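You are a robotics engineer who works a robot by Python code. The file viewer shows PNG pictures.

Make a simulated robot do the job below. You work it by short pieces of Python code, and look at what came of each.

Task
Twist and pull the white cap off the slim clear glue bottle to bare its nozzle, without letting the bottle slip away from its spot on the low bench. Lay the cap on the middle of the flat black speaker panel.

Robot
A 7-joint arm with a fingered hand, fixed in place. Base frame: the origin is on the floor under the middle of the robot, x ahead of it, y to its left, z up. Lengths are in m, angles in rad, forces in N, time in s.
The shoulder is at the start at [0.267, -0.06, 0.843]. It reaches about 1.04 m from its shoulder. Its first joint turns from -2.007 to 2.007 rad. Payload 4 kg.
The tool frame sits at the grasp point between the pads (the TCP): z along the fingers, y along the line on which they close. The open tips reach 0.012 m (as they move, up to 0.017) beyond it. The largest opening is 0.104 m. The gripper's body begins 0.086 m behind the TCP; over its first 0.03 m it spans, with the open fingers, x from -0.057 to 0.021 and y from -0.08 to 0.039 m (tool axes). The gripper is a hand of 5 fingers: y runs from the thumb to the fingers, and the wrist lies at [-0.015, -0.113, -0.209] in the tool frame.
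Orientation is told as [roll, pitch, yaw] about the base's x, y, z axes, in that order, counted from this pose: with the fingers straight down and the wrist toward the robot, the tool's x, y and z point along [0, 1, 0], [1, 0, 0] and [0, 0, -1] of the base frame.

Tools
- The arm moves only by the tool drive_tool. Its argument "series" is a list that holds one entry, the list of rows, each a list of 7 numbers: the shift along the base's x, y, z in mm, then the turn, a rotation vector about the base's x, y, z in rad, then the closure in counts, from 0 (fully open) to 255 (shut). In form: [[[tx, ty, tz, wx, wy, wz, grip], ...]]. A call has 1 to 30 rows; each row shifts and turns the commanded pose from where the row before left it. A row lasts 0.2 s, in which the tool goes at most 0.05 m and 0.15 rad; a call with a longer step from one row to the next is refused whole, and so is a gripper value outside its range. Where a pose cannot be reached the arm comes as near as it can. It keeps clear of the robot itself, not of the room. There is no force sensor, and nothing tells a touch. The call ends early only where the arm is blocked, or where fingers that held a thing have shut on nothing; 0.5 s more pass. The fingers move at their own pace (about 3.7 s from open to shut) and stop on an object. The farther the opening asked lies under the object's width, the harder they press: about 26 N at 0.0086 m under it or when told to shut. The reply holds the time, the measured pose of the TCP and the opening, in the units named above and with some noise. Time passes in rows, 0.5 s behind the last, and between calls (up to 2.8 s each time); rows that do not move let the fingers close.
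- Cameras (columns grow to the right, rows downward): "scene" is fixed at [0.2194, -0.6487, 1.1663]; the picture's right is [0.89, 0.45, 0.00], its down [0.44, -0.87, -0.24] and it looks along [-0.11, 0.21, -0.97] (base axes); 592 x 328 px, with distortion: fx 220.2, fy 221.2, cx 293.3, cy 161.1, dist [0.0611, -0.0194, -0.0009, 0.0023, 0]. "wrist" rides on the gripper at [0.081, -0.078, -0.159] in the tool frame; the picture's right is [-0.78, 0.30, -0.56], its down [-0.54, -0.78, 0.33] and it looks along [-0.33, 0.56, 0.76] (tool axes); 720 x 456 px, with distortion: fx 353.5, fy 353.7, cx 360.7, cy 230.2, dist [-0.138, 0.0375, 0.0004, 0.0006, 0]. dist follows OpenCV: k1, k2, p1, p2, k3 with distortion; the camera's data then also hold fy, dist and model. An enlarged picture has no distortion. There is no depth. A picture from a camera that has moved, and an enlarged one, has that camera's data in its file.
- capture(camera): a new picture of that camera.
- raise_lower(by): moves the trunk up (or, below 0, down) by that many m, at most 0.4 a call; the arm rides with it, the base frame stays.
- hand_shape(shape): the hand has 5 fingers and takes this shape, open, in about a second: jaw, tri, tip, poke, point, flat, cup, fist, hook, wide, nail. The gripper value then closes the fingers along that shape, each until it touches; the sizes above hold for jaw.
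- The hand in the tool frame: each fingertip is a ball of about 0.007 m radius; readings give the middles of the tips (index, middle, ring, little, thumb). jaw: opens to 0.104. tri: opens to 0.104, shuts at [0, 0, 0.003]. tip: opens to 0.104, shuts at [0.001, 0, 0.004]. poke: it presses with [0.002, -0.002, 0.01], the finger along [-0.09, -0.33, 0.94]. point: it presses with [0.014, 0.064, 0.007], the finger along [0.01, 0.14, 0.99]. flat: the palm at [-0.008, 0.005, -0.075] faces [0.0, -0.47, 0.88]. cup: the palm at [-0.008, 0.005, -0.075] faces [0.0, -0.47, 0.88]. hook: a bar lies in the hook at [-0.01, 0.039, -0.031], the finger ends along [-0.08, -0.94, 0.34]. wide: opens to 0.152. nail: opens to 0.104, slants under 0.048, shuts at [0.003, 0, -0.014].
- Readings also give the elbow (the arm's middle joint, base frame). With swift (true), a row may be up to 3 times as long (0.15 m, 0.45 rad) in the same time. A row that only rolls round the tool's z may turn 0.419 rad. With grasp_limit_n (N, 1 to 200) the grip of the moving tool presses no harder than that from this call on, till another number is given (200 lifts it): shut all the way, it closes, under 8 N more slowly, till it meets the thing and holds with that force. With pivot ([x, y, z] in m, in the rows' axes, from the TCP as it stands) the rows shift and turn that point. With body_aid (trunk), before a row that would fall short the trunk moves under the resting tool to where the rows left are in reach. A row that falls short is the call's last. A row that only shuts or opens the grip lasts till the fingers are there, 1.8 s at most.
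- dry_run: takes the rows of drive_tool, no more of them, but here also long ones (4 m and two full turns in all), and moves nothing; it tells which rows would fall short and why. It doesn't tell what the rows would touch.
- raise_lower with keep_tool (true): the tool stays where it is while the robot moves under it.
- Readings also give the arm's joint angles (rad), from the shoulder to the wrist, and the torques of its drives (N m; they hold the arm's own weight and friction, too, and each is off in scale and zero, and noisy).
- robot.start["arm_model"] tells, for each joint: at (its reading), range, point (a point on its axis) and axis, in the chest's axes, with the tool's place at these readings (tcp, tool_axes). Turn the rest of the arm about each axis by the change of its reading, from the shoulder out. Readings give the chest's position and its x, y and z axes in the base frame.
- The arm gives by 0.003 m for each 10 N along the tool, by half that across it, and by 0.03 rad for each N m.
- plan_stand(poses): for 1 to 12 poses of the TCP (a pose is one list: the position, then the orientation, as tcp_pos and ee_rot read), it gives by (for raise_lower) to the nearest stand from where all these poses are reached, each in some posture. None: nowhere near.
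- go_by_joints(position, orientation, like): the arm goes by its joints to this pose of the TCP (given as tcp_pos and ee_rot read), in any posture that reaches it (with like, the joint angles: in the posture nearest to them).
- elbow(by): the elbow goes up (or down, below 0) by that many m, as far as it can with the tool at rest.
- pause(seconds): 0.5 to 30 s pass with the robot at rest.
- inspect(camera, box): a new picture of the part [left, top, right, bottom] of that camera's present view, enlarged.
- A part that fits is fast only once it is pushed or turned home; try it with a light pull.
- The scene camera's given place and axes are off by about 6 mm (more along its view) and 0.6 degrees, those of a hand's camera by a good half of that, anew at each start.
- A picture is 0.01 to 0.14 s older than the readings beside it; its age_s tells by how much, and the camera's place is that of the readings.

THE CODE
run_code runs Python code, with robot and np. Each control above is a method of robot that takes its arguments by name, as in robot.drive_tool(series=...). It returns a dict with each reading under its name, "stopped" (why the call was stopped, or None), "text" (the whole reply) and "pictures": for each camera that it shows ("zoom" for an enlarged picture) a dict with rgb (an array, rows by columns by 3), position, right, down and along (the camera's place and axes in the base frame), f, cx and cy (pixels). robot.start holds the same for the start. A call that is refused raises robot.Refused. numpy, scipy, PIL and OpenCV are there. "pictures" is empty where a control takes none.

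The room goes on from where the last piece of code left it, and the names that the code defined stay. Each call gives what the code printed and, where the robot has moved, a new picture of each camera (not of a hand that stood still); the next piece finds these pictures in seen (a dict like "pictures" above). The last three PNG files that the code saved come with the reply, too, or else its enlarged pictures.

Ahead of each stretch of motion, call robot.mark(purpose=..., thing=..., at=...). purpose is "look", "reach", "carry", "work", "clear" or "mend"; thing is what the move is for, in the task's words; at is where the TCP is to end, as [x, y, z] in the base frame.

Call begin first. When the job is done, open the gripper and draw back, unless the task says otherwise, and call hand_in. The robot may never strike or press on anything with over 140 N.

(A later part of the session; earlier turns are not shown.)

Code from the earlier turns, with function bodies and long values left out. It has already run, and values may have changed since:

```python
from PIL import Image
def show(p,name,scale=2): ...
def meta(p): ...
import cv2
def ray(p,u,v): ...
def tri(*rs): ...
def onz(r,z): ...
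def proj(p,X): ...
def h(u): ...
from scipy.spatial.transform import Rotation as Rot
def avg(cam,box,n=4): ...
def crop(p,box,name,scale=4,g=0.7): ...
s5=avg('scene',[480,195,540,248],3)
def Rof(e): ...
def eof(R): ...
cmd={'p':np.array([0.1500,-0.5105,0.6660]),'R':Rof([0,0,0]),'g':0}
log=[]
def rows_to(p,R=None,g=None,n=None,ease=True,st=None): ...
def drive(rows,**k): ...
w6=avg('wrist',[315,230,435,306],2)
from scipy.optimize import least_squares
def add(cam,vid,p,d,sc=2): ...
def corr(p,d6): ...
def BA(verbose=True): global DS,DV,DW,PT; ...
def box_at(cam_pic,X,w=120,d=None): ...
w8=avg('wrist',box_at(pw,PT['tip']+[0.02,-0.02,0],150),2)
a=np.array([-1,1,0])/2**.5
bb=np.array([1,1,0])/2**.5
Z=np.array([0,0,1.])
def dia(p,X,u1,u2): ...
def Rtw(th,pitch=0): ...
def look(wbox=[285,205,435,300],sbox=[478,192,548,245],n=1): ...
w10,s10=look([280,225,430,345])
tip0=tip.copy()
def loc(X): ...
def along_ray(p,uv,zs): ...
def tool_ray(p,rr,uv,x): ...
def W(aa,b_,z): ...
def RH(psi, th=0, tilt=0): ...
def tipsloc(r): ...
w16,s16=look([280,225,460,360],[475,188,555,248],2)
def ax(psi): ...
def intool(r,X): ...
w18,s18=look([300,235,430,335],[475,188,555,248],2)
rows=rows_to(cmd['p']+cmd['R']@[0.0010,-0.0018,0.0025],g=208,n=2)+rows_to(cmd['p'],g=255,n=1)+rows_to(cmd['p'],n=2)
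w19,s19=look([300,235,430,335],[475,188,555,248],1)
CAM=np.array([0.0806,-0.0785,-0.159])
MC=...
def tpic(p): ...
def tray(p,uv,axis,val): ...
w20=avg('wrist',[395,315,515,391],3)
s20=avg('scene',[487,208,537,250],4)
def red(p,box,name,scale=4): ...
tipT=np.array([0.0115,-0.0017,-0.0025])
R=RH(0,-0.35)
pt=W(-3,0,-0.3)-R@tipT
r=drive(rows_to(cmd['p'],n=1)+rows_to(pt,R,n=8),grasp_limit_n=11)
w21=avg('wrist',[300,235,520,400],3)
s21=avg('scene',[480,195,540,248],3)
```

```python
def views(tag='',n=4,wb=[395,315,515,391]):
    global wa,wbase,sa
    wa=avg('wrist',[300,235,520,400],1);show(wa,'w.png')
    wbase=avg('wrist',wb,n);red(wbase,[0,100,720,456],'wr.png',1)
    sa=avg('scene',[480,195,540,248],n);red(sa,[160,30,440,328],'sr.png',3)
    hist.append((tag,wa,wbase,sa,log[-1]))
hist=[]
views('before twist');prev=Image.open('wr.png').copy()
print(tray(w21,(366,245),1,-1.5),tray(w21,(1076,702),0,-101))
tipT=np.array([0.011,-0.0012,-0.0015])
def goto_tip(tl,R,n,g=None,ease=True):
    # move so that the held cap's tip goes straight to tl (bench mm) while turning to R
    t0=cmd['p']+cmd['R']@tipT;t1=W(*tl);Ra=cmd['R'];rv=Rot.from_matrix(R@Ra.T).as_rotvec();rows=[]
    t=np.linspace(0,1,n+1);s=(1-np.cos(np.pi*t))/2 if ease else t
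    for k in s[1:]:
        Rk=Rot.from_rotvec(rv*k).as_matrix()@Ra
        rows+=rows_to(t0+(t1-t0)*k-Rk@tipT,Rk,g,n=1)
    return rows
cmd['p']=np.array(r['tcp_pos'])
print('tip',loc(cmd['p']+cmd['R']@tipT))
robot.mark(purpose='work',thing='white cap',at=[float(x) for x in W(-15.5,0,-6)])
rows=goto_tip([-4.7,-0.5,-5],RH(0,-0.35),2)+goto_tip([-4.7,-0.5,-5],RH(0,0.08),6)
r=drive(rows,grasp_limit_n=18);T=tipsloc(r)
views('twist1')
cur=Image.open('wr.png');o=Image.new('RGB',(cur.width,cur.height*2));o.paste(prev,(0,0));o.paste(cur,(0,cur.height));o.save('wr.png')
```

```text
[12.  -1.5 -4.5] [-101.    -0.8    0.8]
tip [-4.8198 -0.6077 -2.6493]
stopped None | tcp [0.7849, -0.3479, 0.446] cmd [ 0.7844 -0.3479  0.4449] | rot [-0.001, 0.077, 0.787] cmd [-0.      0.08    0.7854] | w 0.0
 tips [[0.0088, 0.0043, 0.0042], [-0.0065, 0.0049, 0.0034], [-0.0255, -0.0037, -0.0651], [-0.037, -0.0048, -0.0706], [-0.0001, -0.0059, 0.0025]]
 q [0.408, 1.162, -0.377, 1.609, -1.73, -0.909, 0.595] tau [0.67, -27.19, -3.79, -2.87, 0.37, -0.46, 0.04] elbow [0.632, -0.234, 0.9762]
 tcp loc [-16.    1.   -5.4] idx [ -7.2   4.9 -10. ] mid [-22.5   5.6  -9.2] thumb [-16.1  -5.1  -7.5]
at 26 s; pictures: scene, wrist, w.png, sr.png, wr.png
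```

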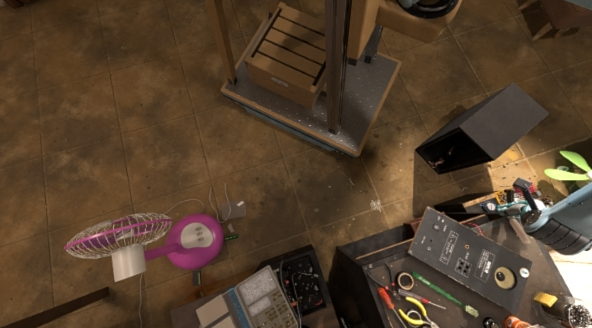

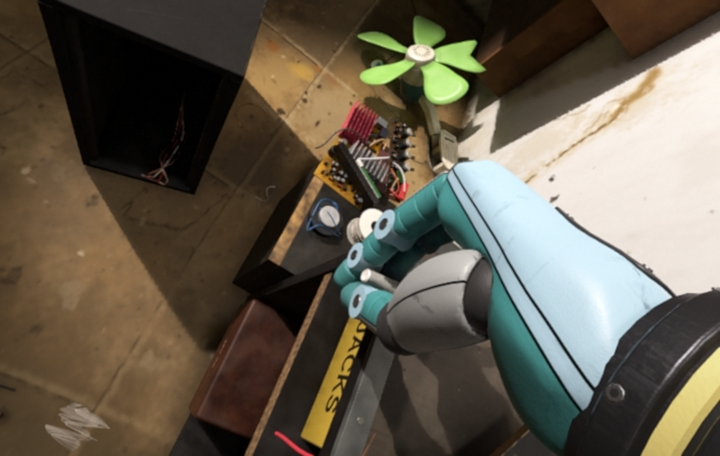

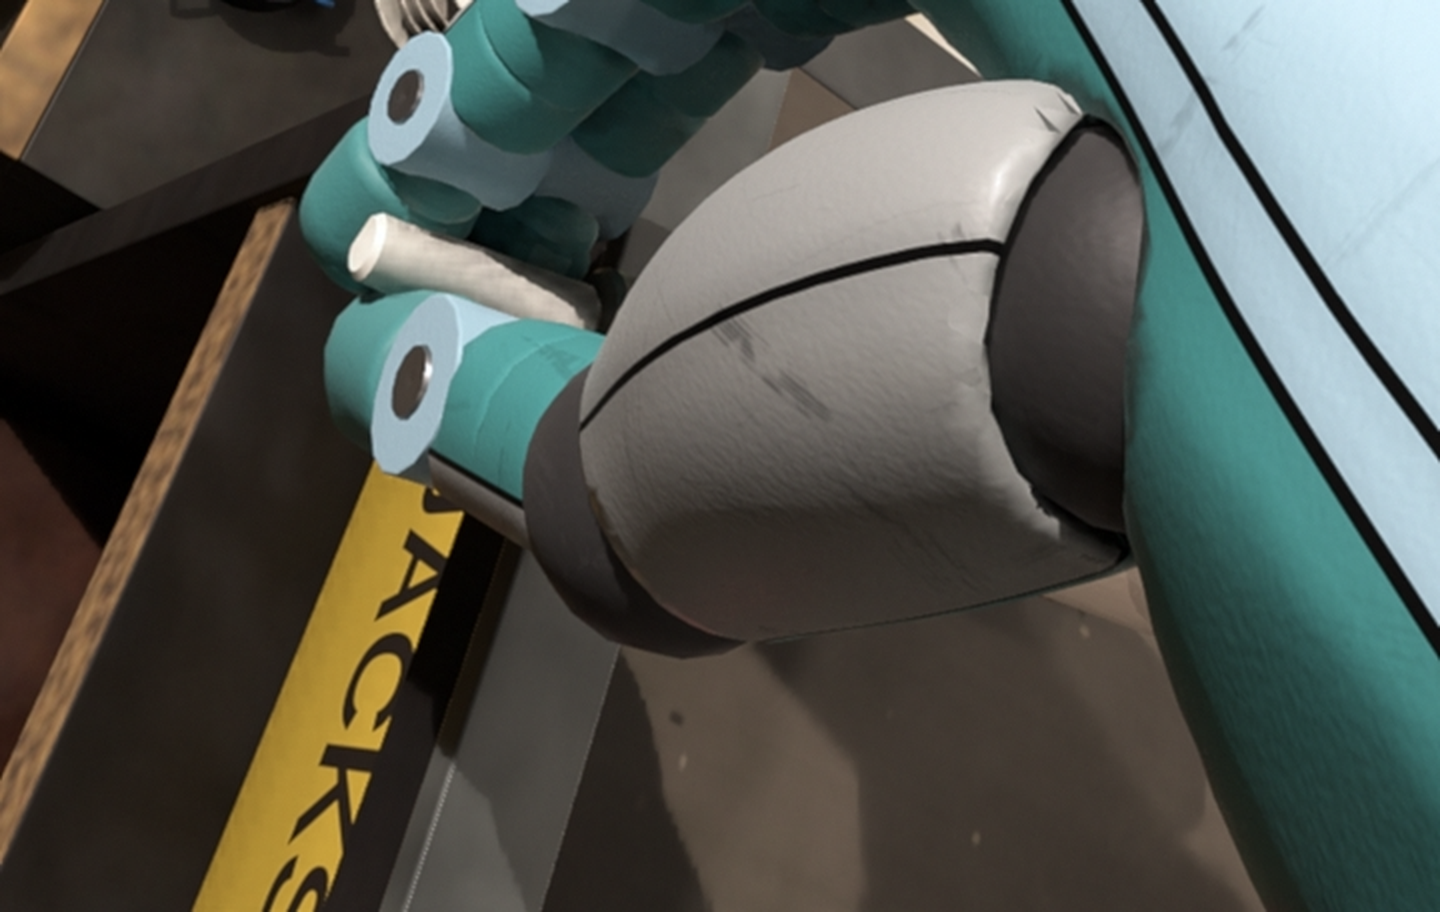

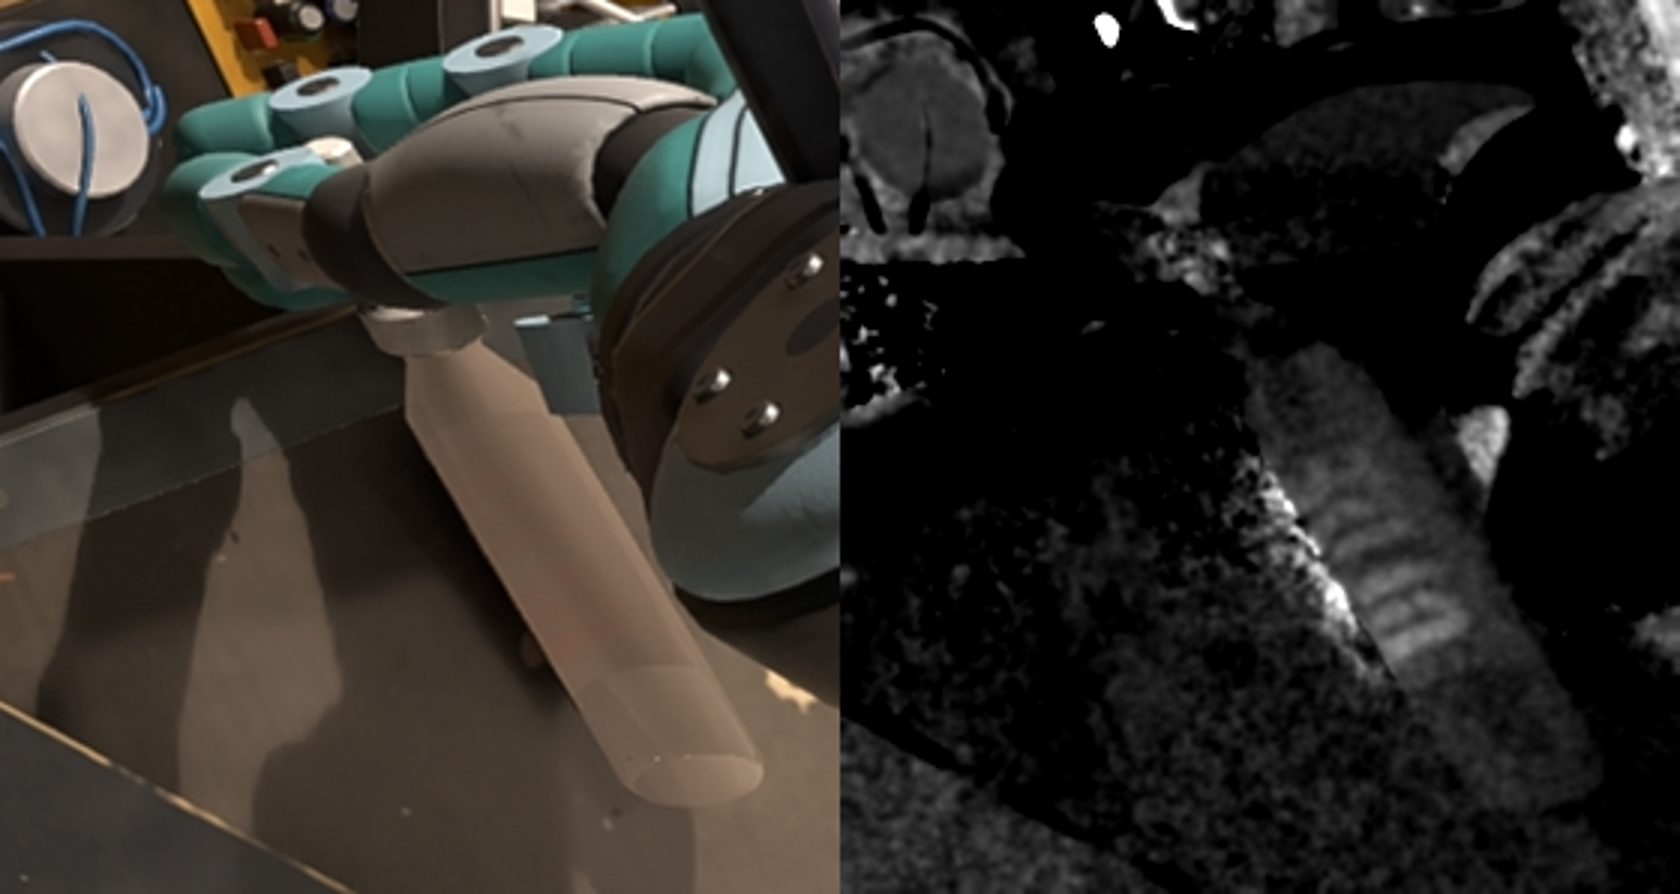

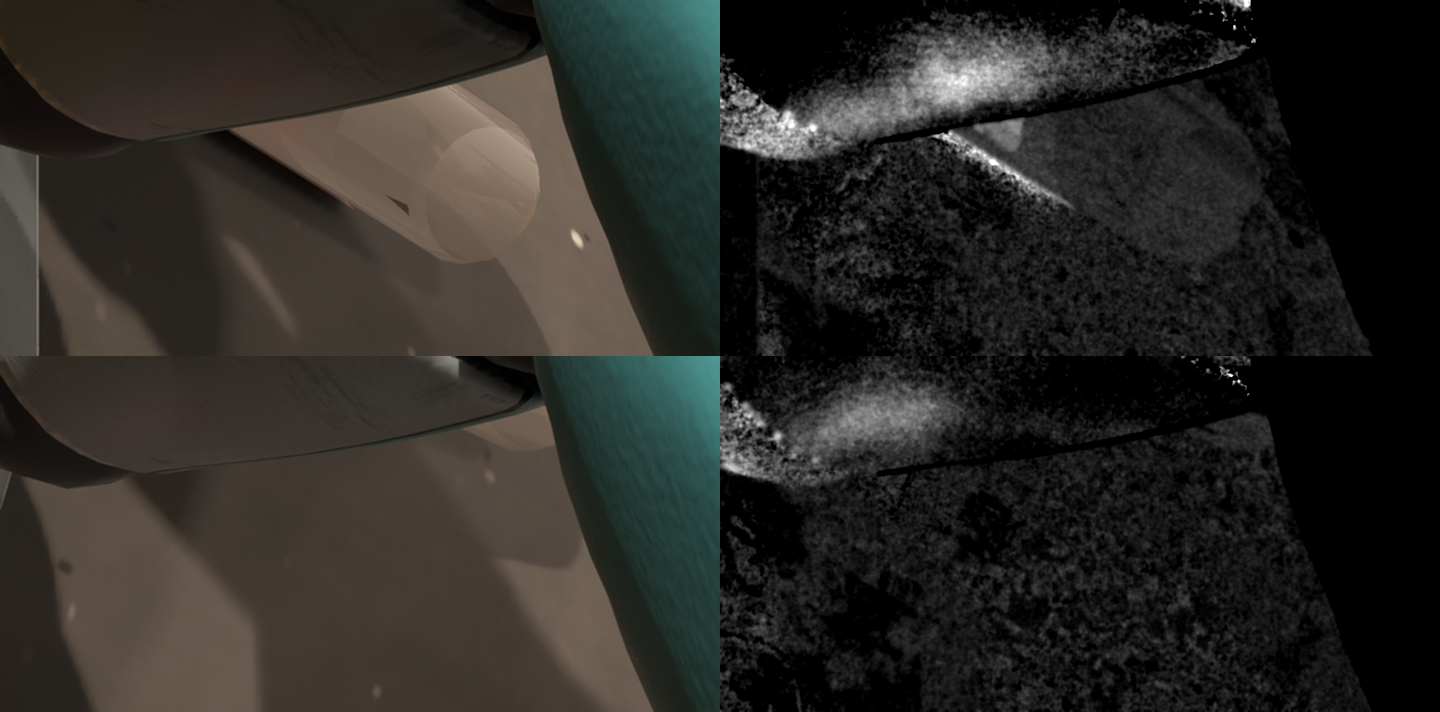

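```python
def fitb(obs,x0=None):
    # obs: (pic, D, s_mm from tip, u, v) in native px
    def f(x):
        d=np.cos(x[4])*(np.cos(x[3])*a+np.sin(x[3])*bb)-np.sin(x[4])*Z
        return np.concatenate([proj(corr(p,D),W(*x[:3])-d*s/1000)[0]-[u,v] for p,D,s,u,v in obs])
    s=least_squares(f,[0,0,0,0,0] if x0 is None else x0,x_scale=[1,1,1,.01,.01])
    print('tip',s.x[:3].round(1),'psi',np.degrees(s.x[3]).round(1),'tilt',np.degrees(s.x[4]).round(1),'res',s.fun.round(1));return s.x
def dirof(x): return np.cos(x[4])*(np.cos(x[3])*a+np.sin(x[3])*bb)-np.sin(x[4])*Z
def unwrap(p,D,x,back=False,R=9.8):
    d=dirof(x);e1=np.cross(d,Z);e1/=np.linalg.norm(e1);e2=np.cross(e1,d)
    ss=np.arange(40,112,0.2);ph=np.radians(np.arange(-180,180,1.0))
    S,PH=np.meshgrid(ss,ph)
    N=np.cos(PH)[...,None]*e2+np.sin(PH)[...,None]*e1
    X=W(*x[:3])-S[...,None]*d/1000+N*R/1000
    q=corr(p,D);uv=proj(q,X.reshape(-1,3)).reshape(*S.shape,2).astype(np.float32)
    vis=((q['position']-X)*N).sum(-1)>0
    y=cv2.GaussianBlur(p['rgb'].astype(np.float32),(0,0),0.8)+3
    m=np.clip((np.log(y[...,0])-2*np.log(y[...,1])+np.log(y[...,2])+0.0)/0.13,0,1).astype(np.float32)
    o=cv2.remap(m,uv[...,0],uv[...,1],cv2.INTER_LINEAR)
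    o=np.repeat((o*255)[...,None],3,2);o[~vis]*=[0.7,0.7,1];o[::45,:15]=[255,255,0]
    return o.astype(np.uint8)
xb1=fitb([(wa,DW,0,h(369),h(246)),(wa,DW,24.5,h(578),h(320)),(sa,DS,0,270.3,78.3),(sa,DS,112,392.3,290),(sa,DS,33.5,304,142)])
xb0=np.array([0.6,0,-2,0,0]);xb00=np.array([-11.6,23.3,-2.3,0.505,0])
print(proj(corr(s5,DS),[W(*xb0[:3]),W(*xb0[:3])-0.112*a]))
o=np.concatenate([unwrap(s5,DS,xb0),unwrap(w6,DW,xb0),unwrap(s20,DS,xb00),unwrap(sa,DS,xb1)],1);Image.fromarray(o).save('u.png')
print(intool(r,W(*xb1[:3])),intool(r,W(*xb1[:3])-0.0245*dirof(xb1)))
w22=avg('wrist',[315,245,435,321],4);crop(w22,[0,0,720,456],'w.png',2,0.7)
```

```text
tip [-1.  -3.4  9.7] psi -7.7 tilt -0.8 res [ 11.7  -5.7   8.3   3.2 -21.5  -7.7   1.4  -3.3 -12.8  -8.2]
[[232.4995  66.1957]
 [351.1236 291.0896]]
[ 15.   -5.5 -14.8] [ -9.3  -2.2 -14.7]
at 26 s; pictures: u.png, w.png
```

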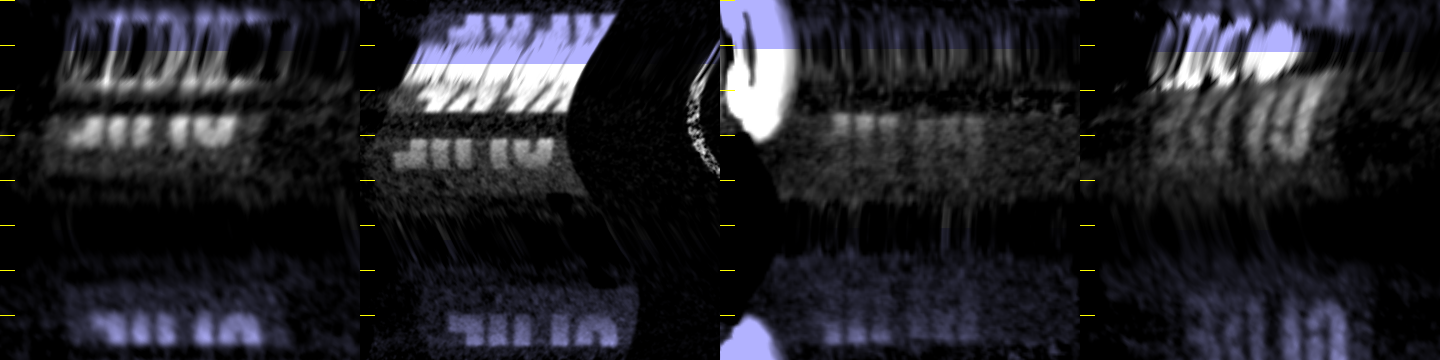

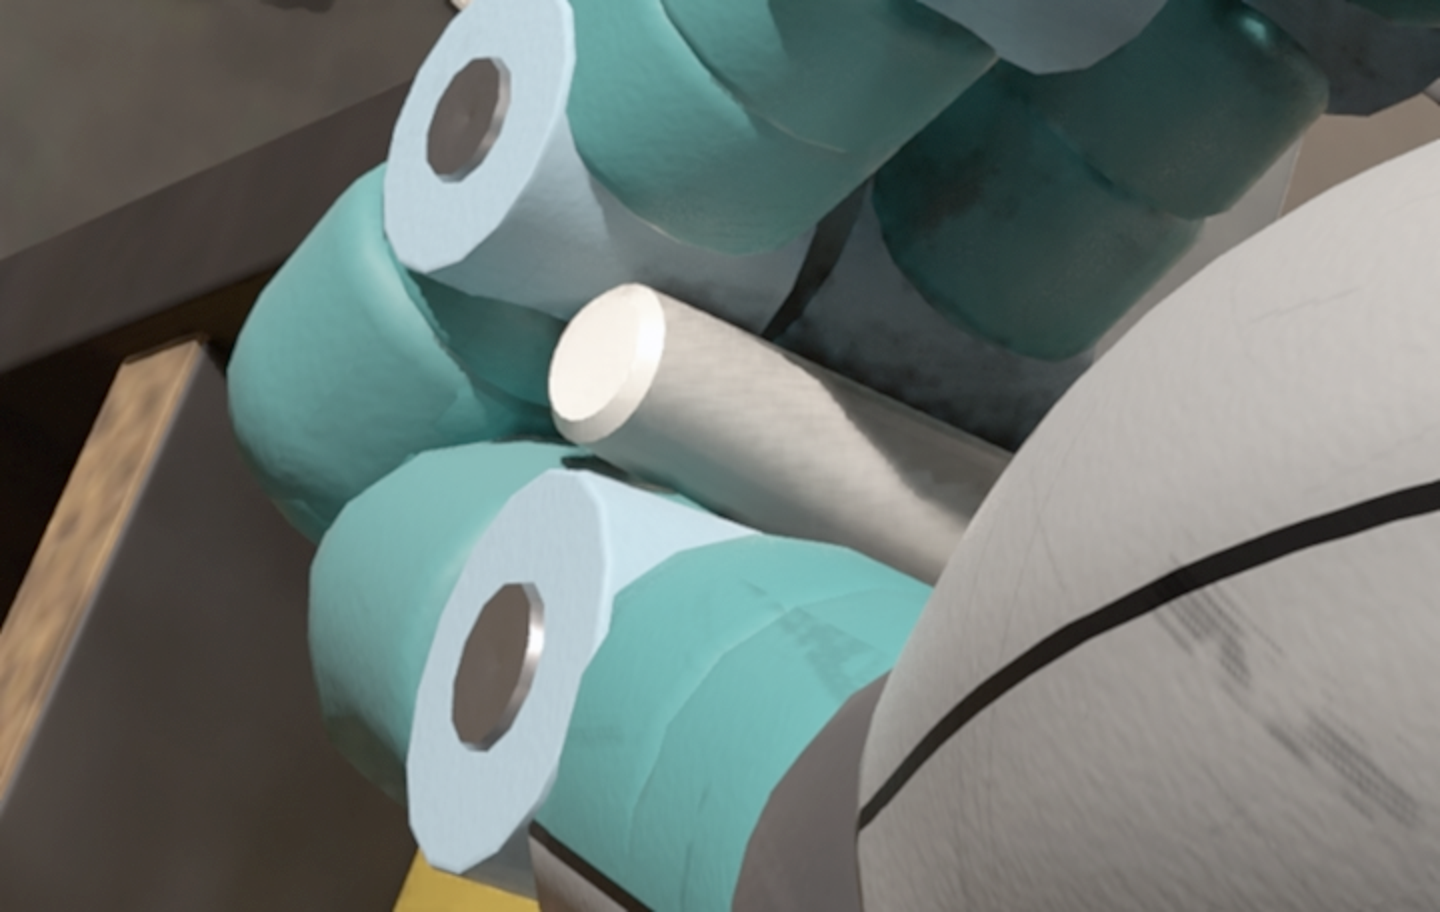

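```python
views('settled')
w22=avg('wrist',[315,245,435,321],2);crop(w22,[0,0,720,456],'w2.png',2,0.7)
import os
show(wa,'w.png');red(sa,[160,30,440,328],'sr.png',3)
```

```text
at 26 s; pictures: w2.png, w.png, sr.png
```

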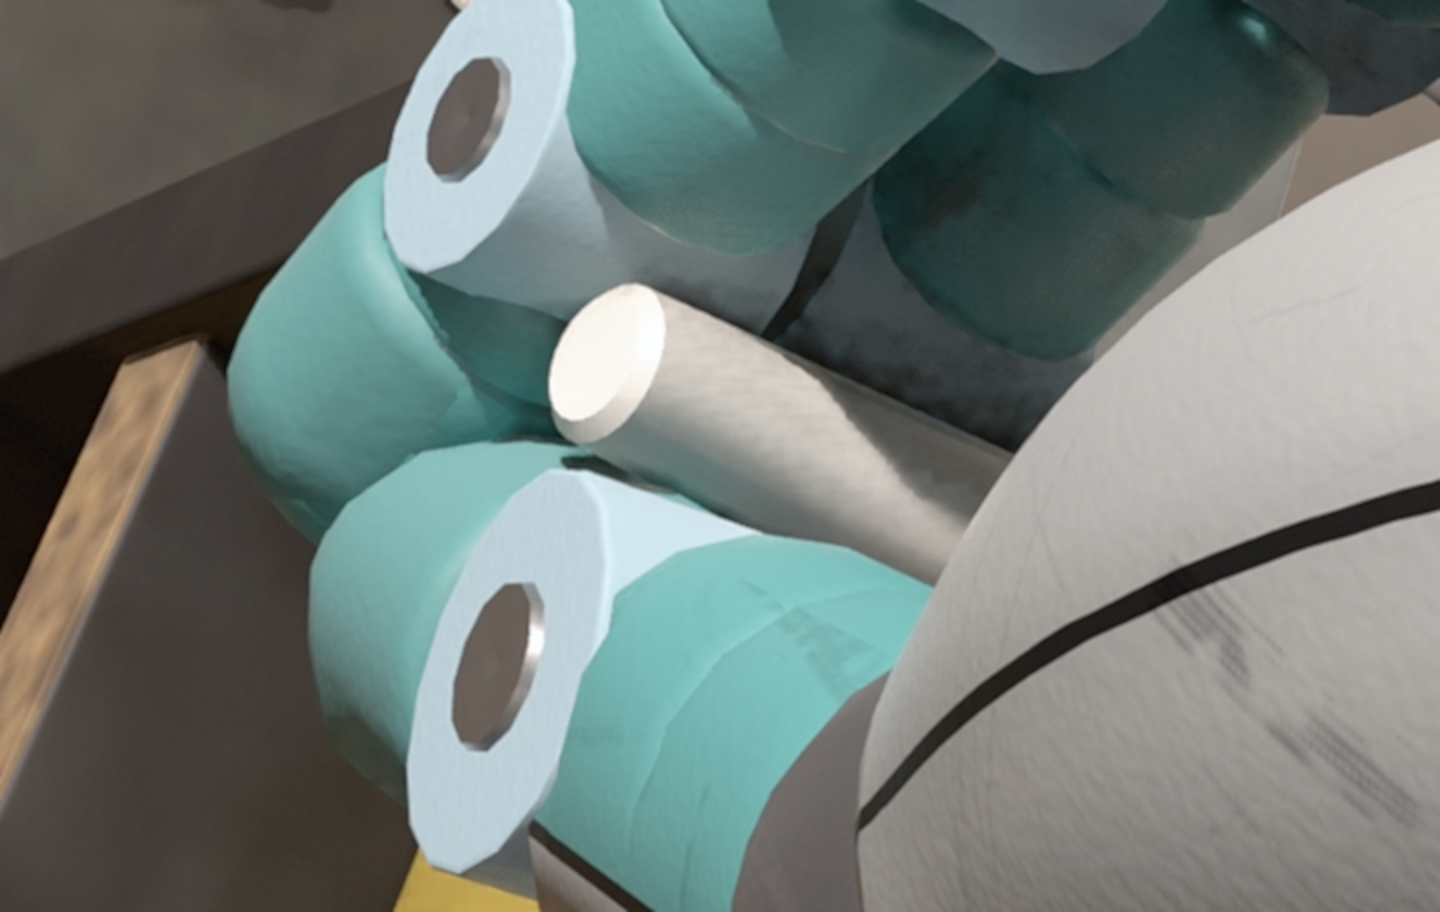

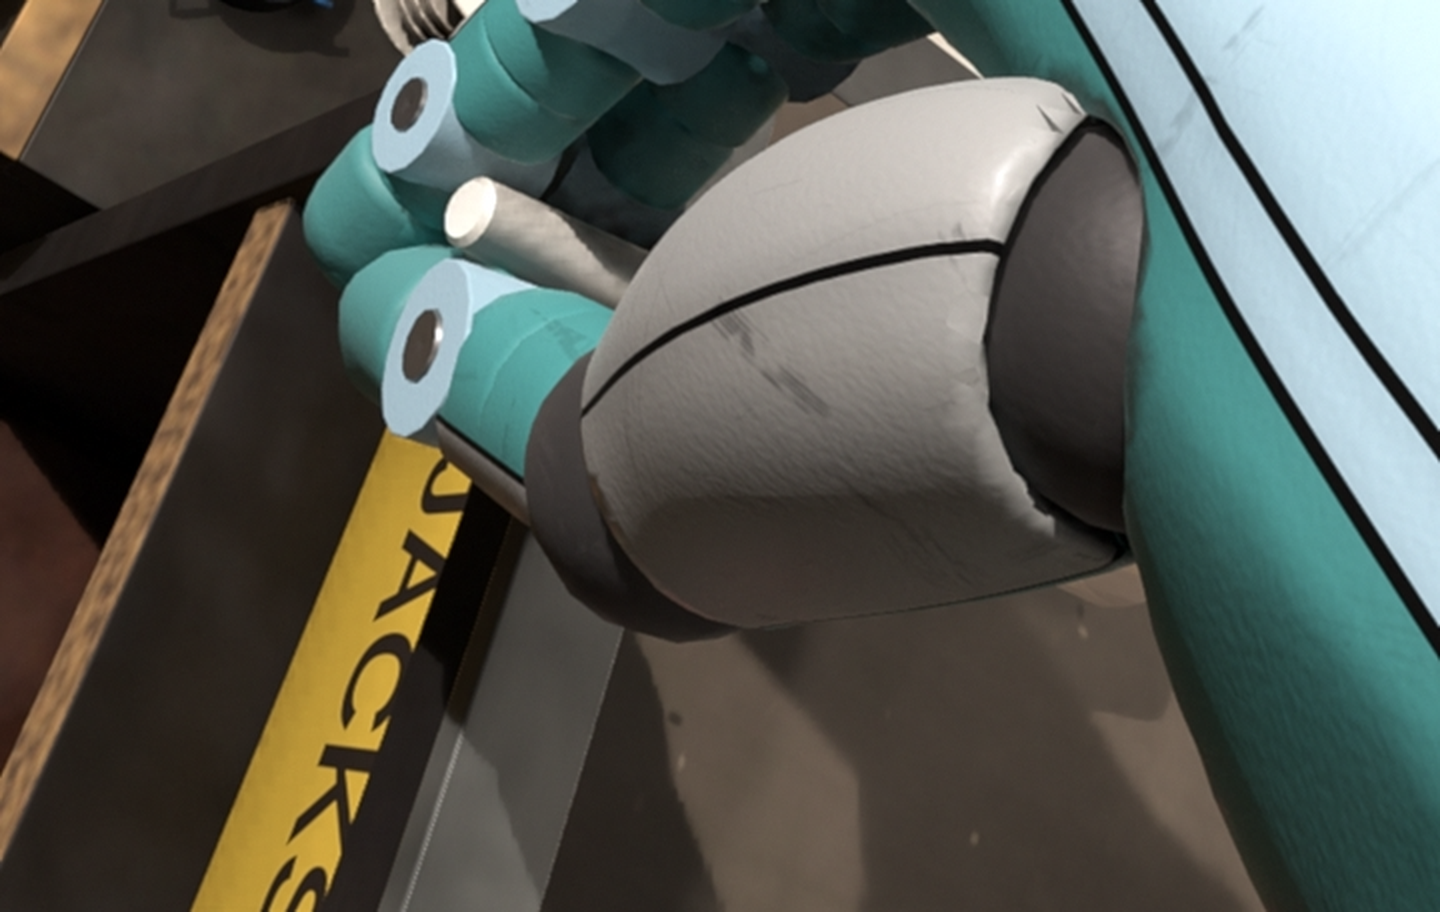

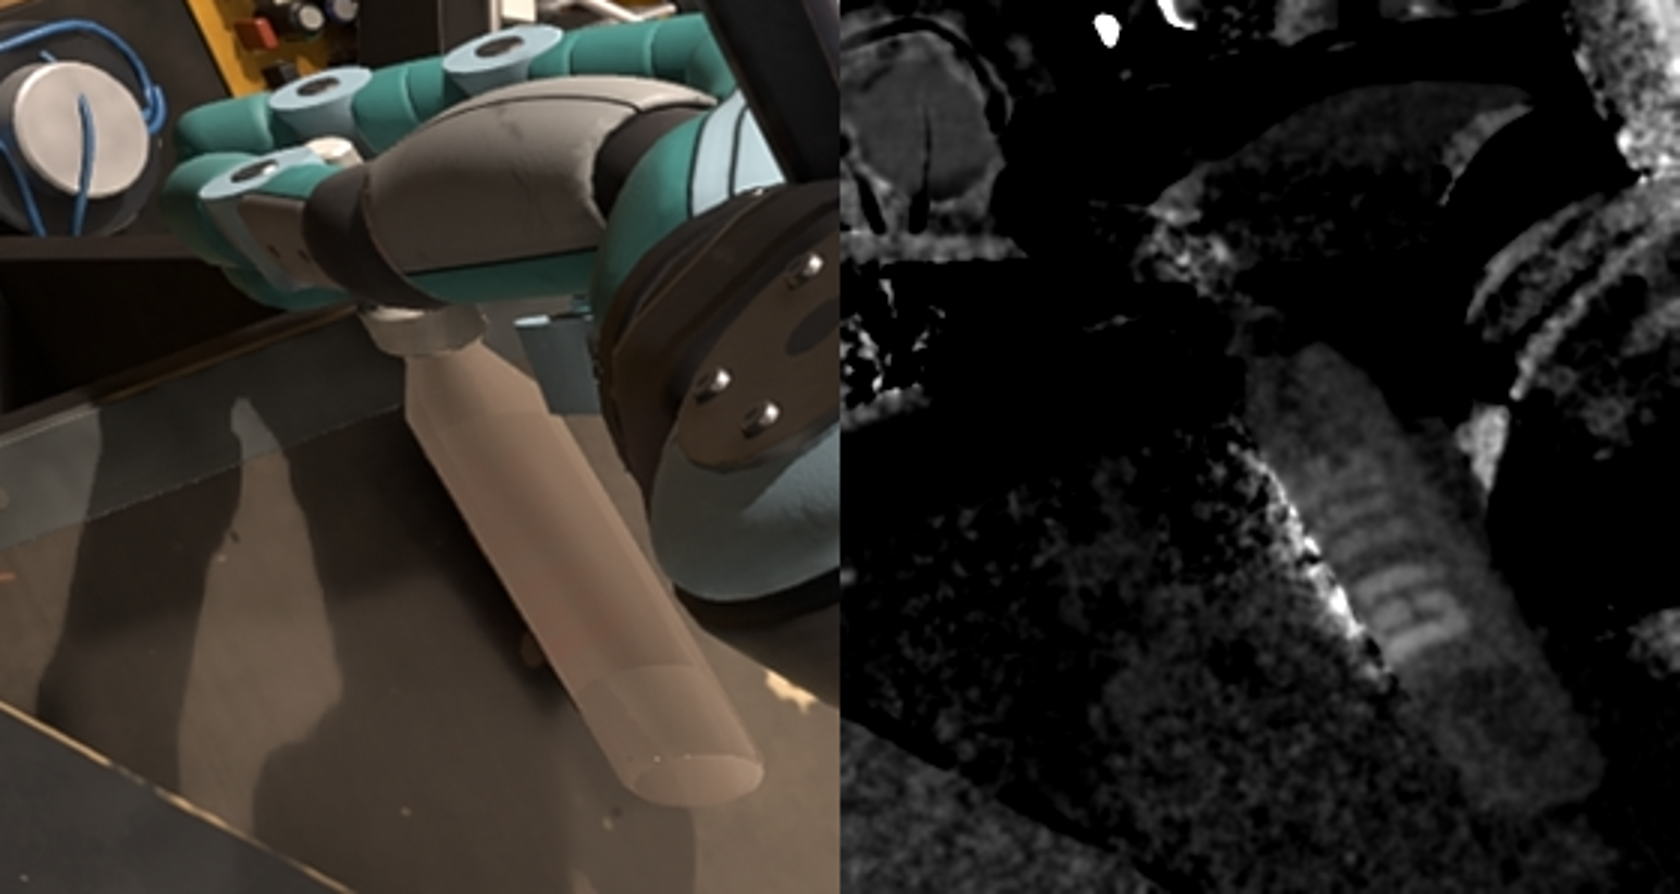

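```python
xb1=fitb([(w22,DW,0,h(600),h(355)),(sa,DS,0,270.3,78.3),(sa,DS,112,392.3,290),(sa,DS,33.5,304,142)])
PROF=[(0,3.2),(0.6,3.7),(24.5,4.75),(26.4,7.25),(33.5,7.25),(34.5,5.2),(47,9.8),(112,9.8)]
def overlay(p,D,x,name,sc=2,box=None):
    d=dirof(x);e1=np.cross(d,Z);e1/=np.linalg.norm(e1);e2=np.cross(e1,d);ph=np.linspace(0,2*np.pi,40)
    im=cv2.resize(((p['rgb']/255)**0.75*255).astype(np.uint8),None,fx=sc,fy=sc,interpolation=cv2.INTER_CUBIC)
    for s,R in PROF:
        X=W(*x[:3])-d*s/1000+R/1000*(np.outer(np.cos(ph),e1)+np.outer(np.sin(ph),e2))
        cv2.polylines(im,[((proj(corr(p,D),X)*sc+(sc-1)/2)*16).astype(np.int32)],False,(255,0,255),1,cv2.LINE_AA,4)
    if box: im=im[box[1]*sc:box[3]*sc,box[0]*sc:box[2]*sc]
    Image.fromarray(im).save(name)
for z in (-2,2,6): 
    X=onz(ray(corr(sa,DS),392.3,290),tip0[2]+z/1000);print(loc(X),np.linalg.norm(X-W(*xb1[:3])))
overlay(wa,DW,xb1,'w.png');overlay(sa,DS,xb1,'s.png',3,[160,30,440,328])
print(intool(r,W(*xb1[:3])),intool(r,W(*xb1[:3])-0.0245*dirof(xb1)))
o=np.concatenate([unwrap(s5,DS,xb0),unwrap(s20,DS,xb00),unwrap(sa,DS,xb1)],1);Image.fromarray(o).save('u.png')
print(tray(w22,(470,120),0,17.5),tray(w22,(495,667),0,10))
```

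```text
tip [-6.8  2.3 11.3] psi -8.2 tilt -6.4 res [ 0.4 -0.1 -2.2 -0.2 -0.2  0.3  0.8 -1.1]
[-117.2248   19.1573   -2.    ] 0.11249898238371005
[-115.6334   15.6545    2.    ] 0.11004948690498306
[-114.042    12.1518    6.    ] 0.10783024352328102
[  9.2   0.1 -16.8] [-14.9   3.7 -14.3]
[ 17.5   8.5 -14.8] [ 10.  -14.7 -19.1]
at 26 s; pictures: w.png, s.png, u.png
```

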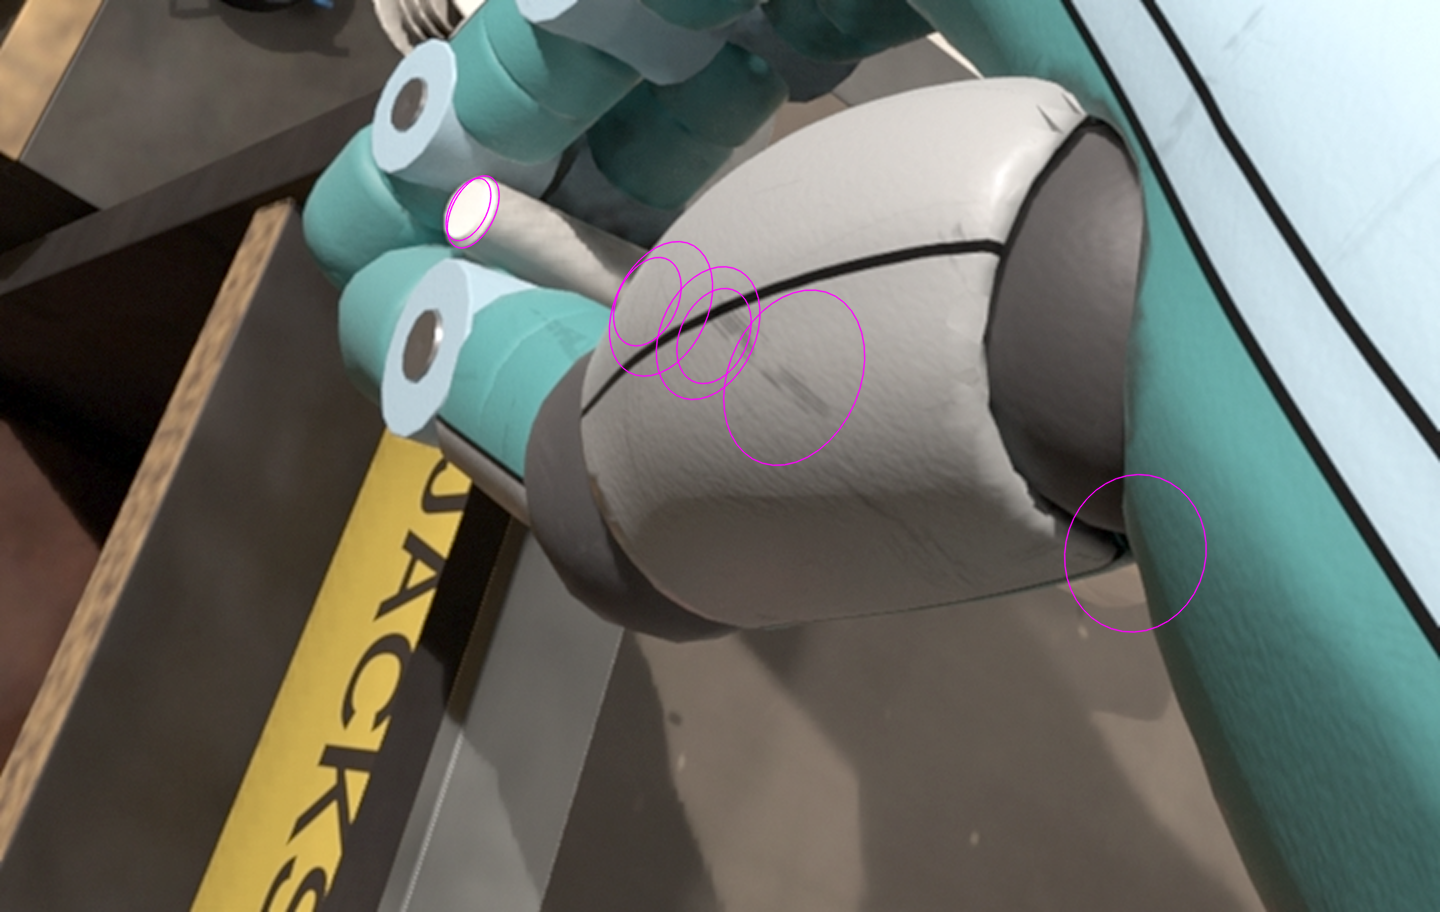

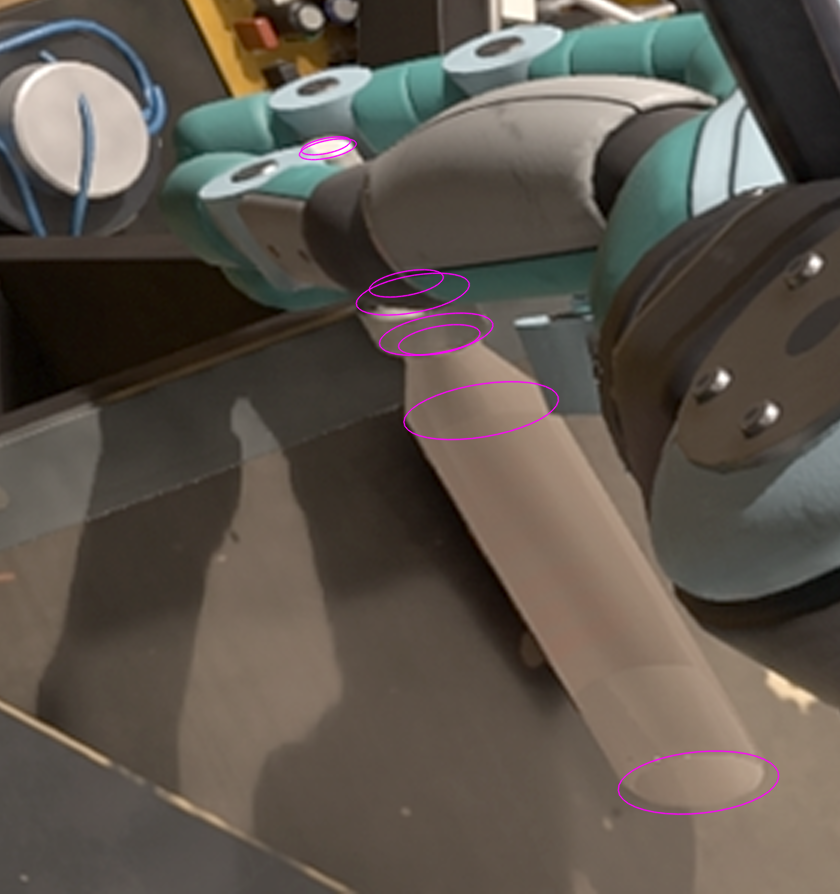

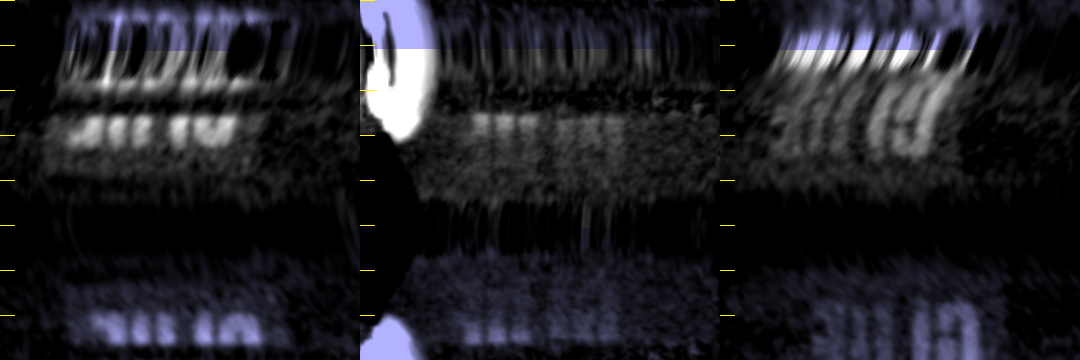

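```python
PROF=[(0,3.2),(0.6,3.7),(24.5,4.75),(26.4,7.25),(33.5,7.25),(34.5,5.2),(47,9.0),(112,9.0)]
robot.mark(purpose='mend',thing='white cap',at=[float(x) for x in W(-24,4,22)])
cmd['p']=np.array(r['tcp_pos'])
rows=rows_to(cmd['p']-0.011*Z,RH(-0.03,0.04),n=4)+rows_to(cmd['p'],g=190,n=1)+rows_to(cmd['p'],n=1)
r=drive(rows);T=tipsloc(r)
views('released')
```

```text
stopped None | tcp [0.7847, -0.3466, 0.4351] cmd [ 0.7849 -0.3479  0.435 ] | rot [-0.003, 0.038, 0.814] cmd [0.     0.04   0.8154] | w 0.0266
 tips [[0.0092, 0.0202, 0.0043], [-0.0097, 0.0192, 0.0036], [-0.0251, -0.0065, -0.0553], [-0.0363, -0.0082, -0.0621], [0.0001, -0.021, 0.0027]]
 q [0.436, 1.192, -0.358, 1.587, -1.724, -0.939, 0.546] tau [0.89, -27.16, -3.34, -3.39, 0.36, -0.63, 0.07] elbow [0.6297, -0.2468, 0.967]
 tcp loc [-15.    1.7 -16.3] idx [ -5.2  21.5 -21.4] mid [-24.1  21.1 -20.6] thumb [-15.5 -19.3 -18.2]
at 29 s; pictures: scene, wrist, w.png, wr.png, sr.png
```

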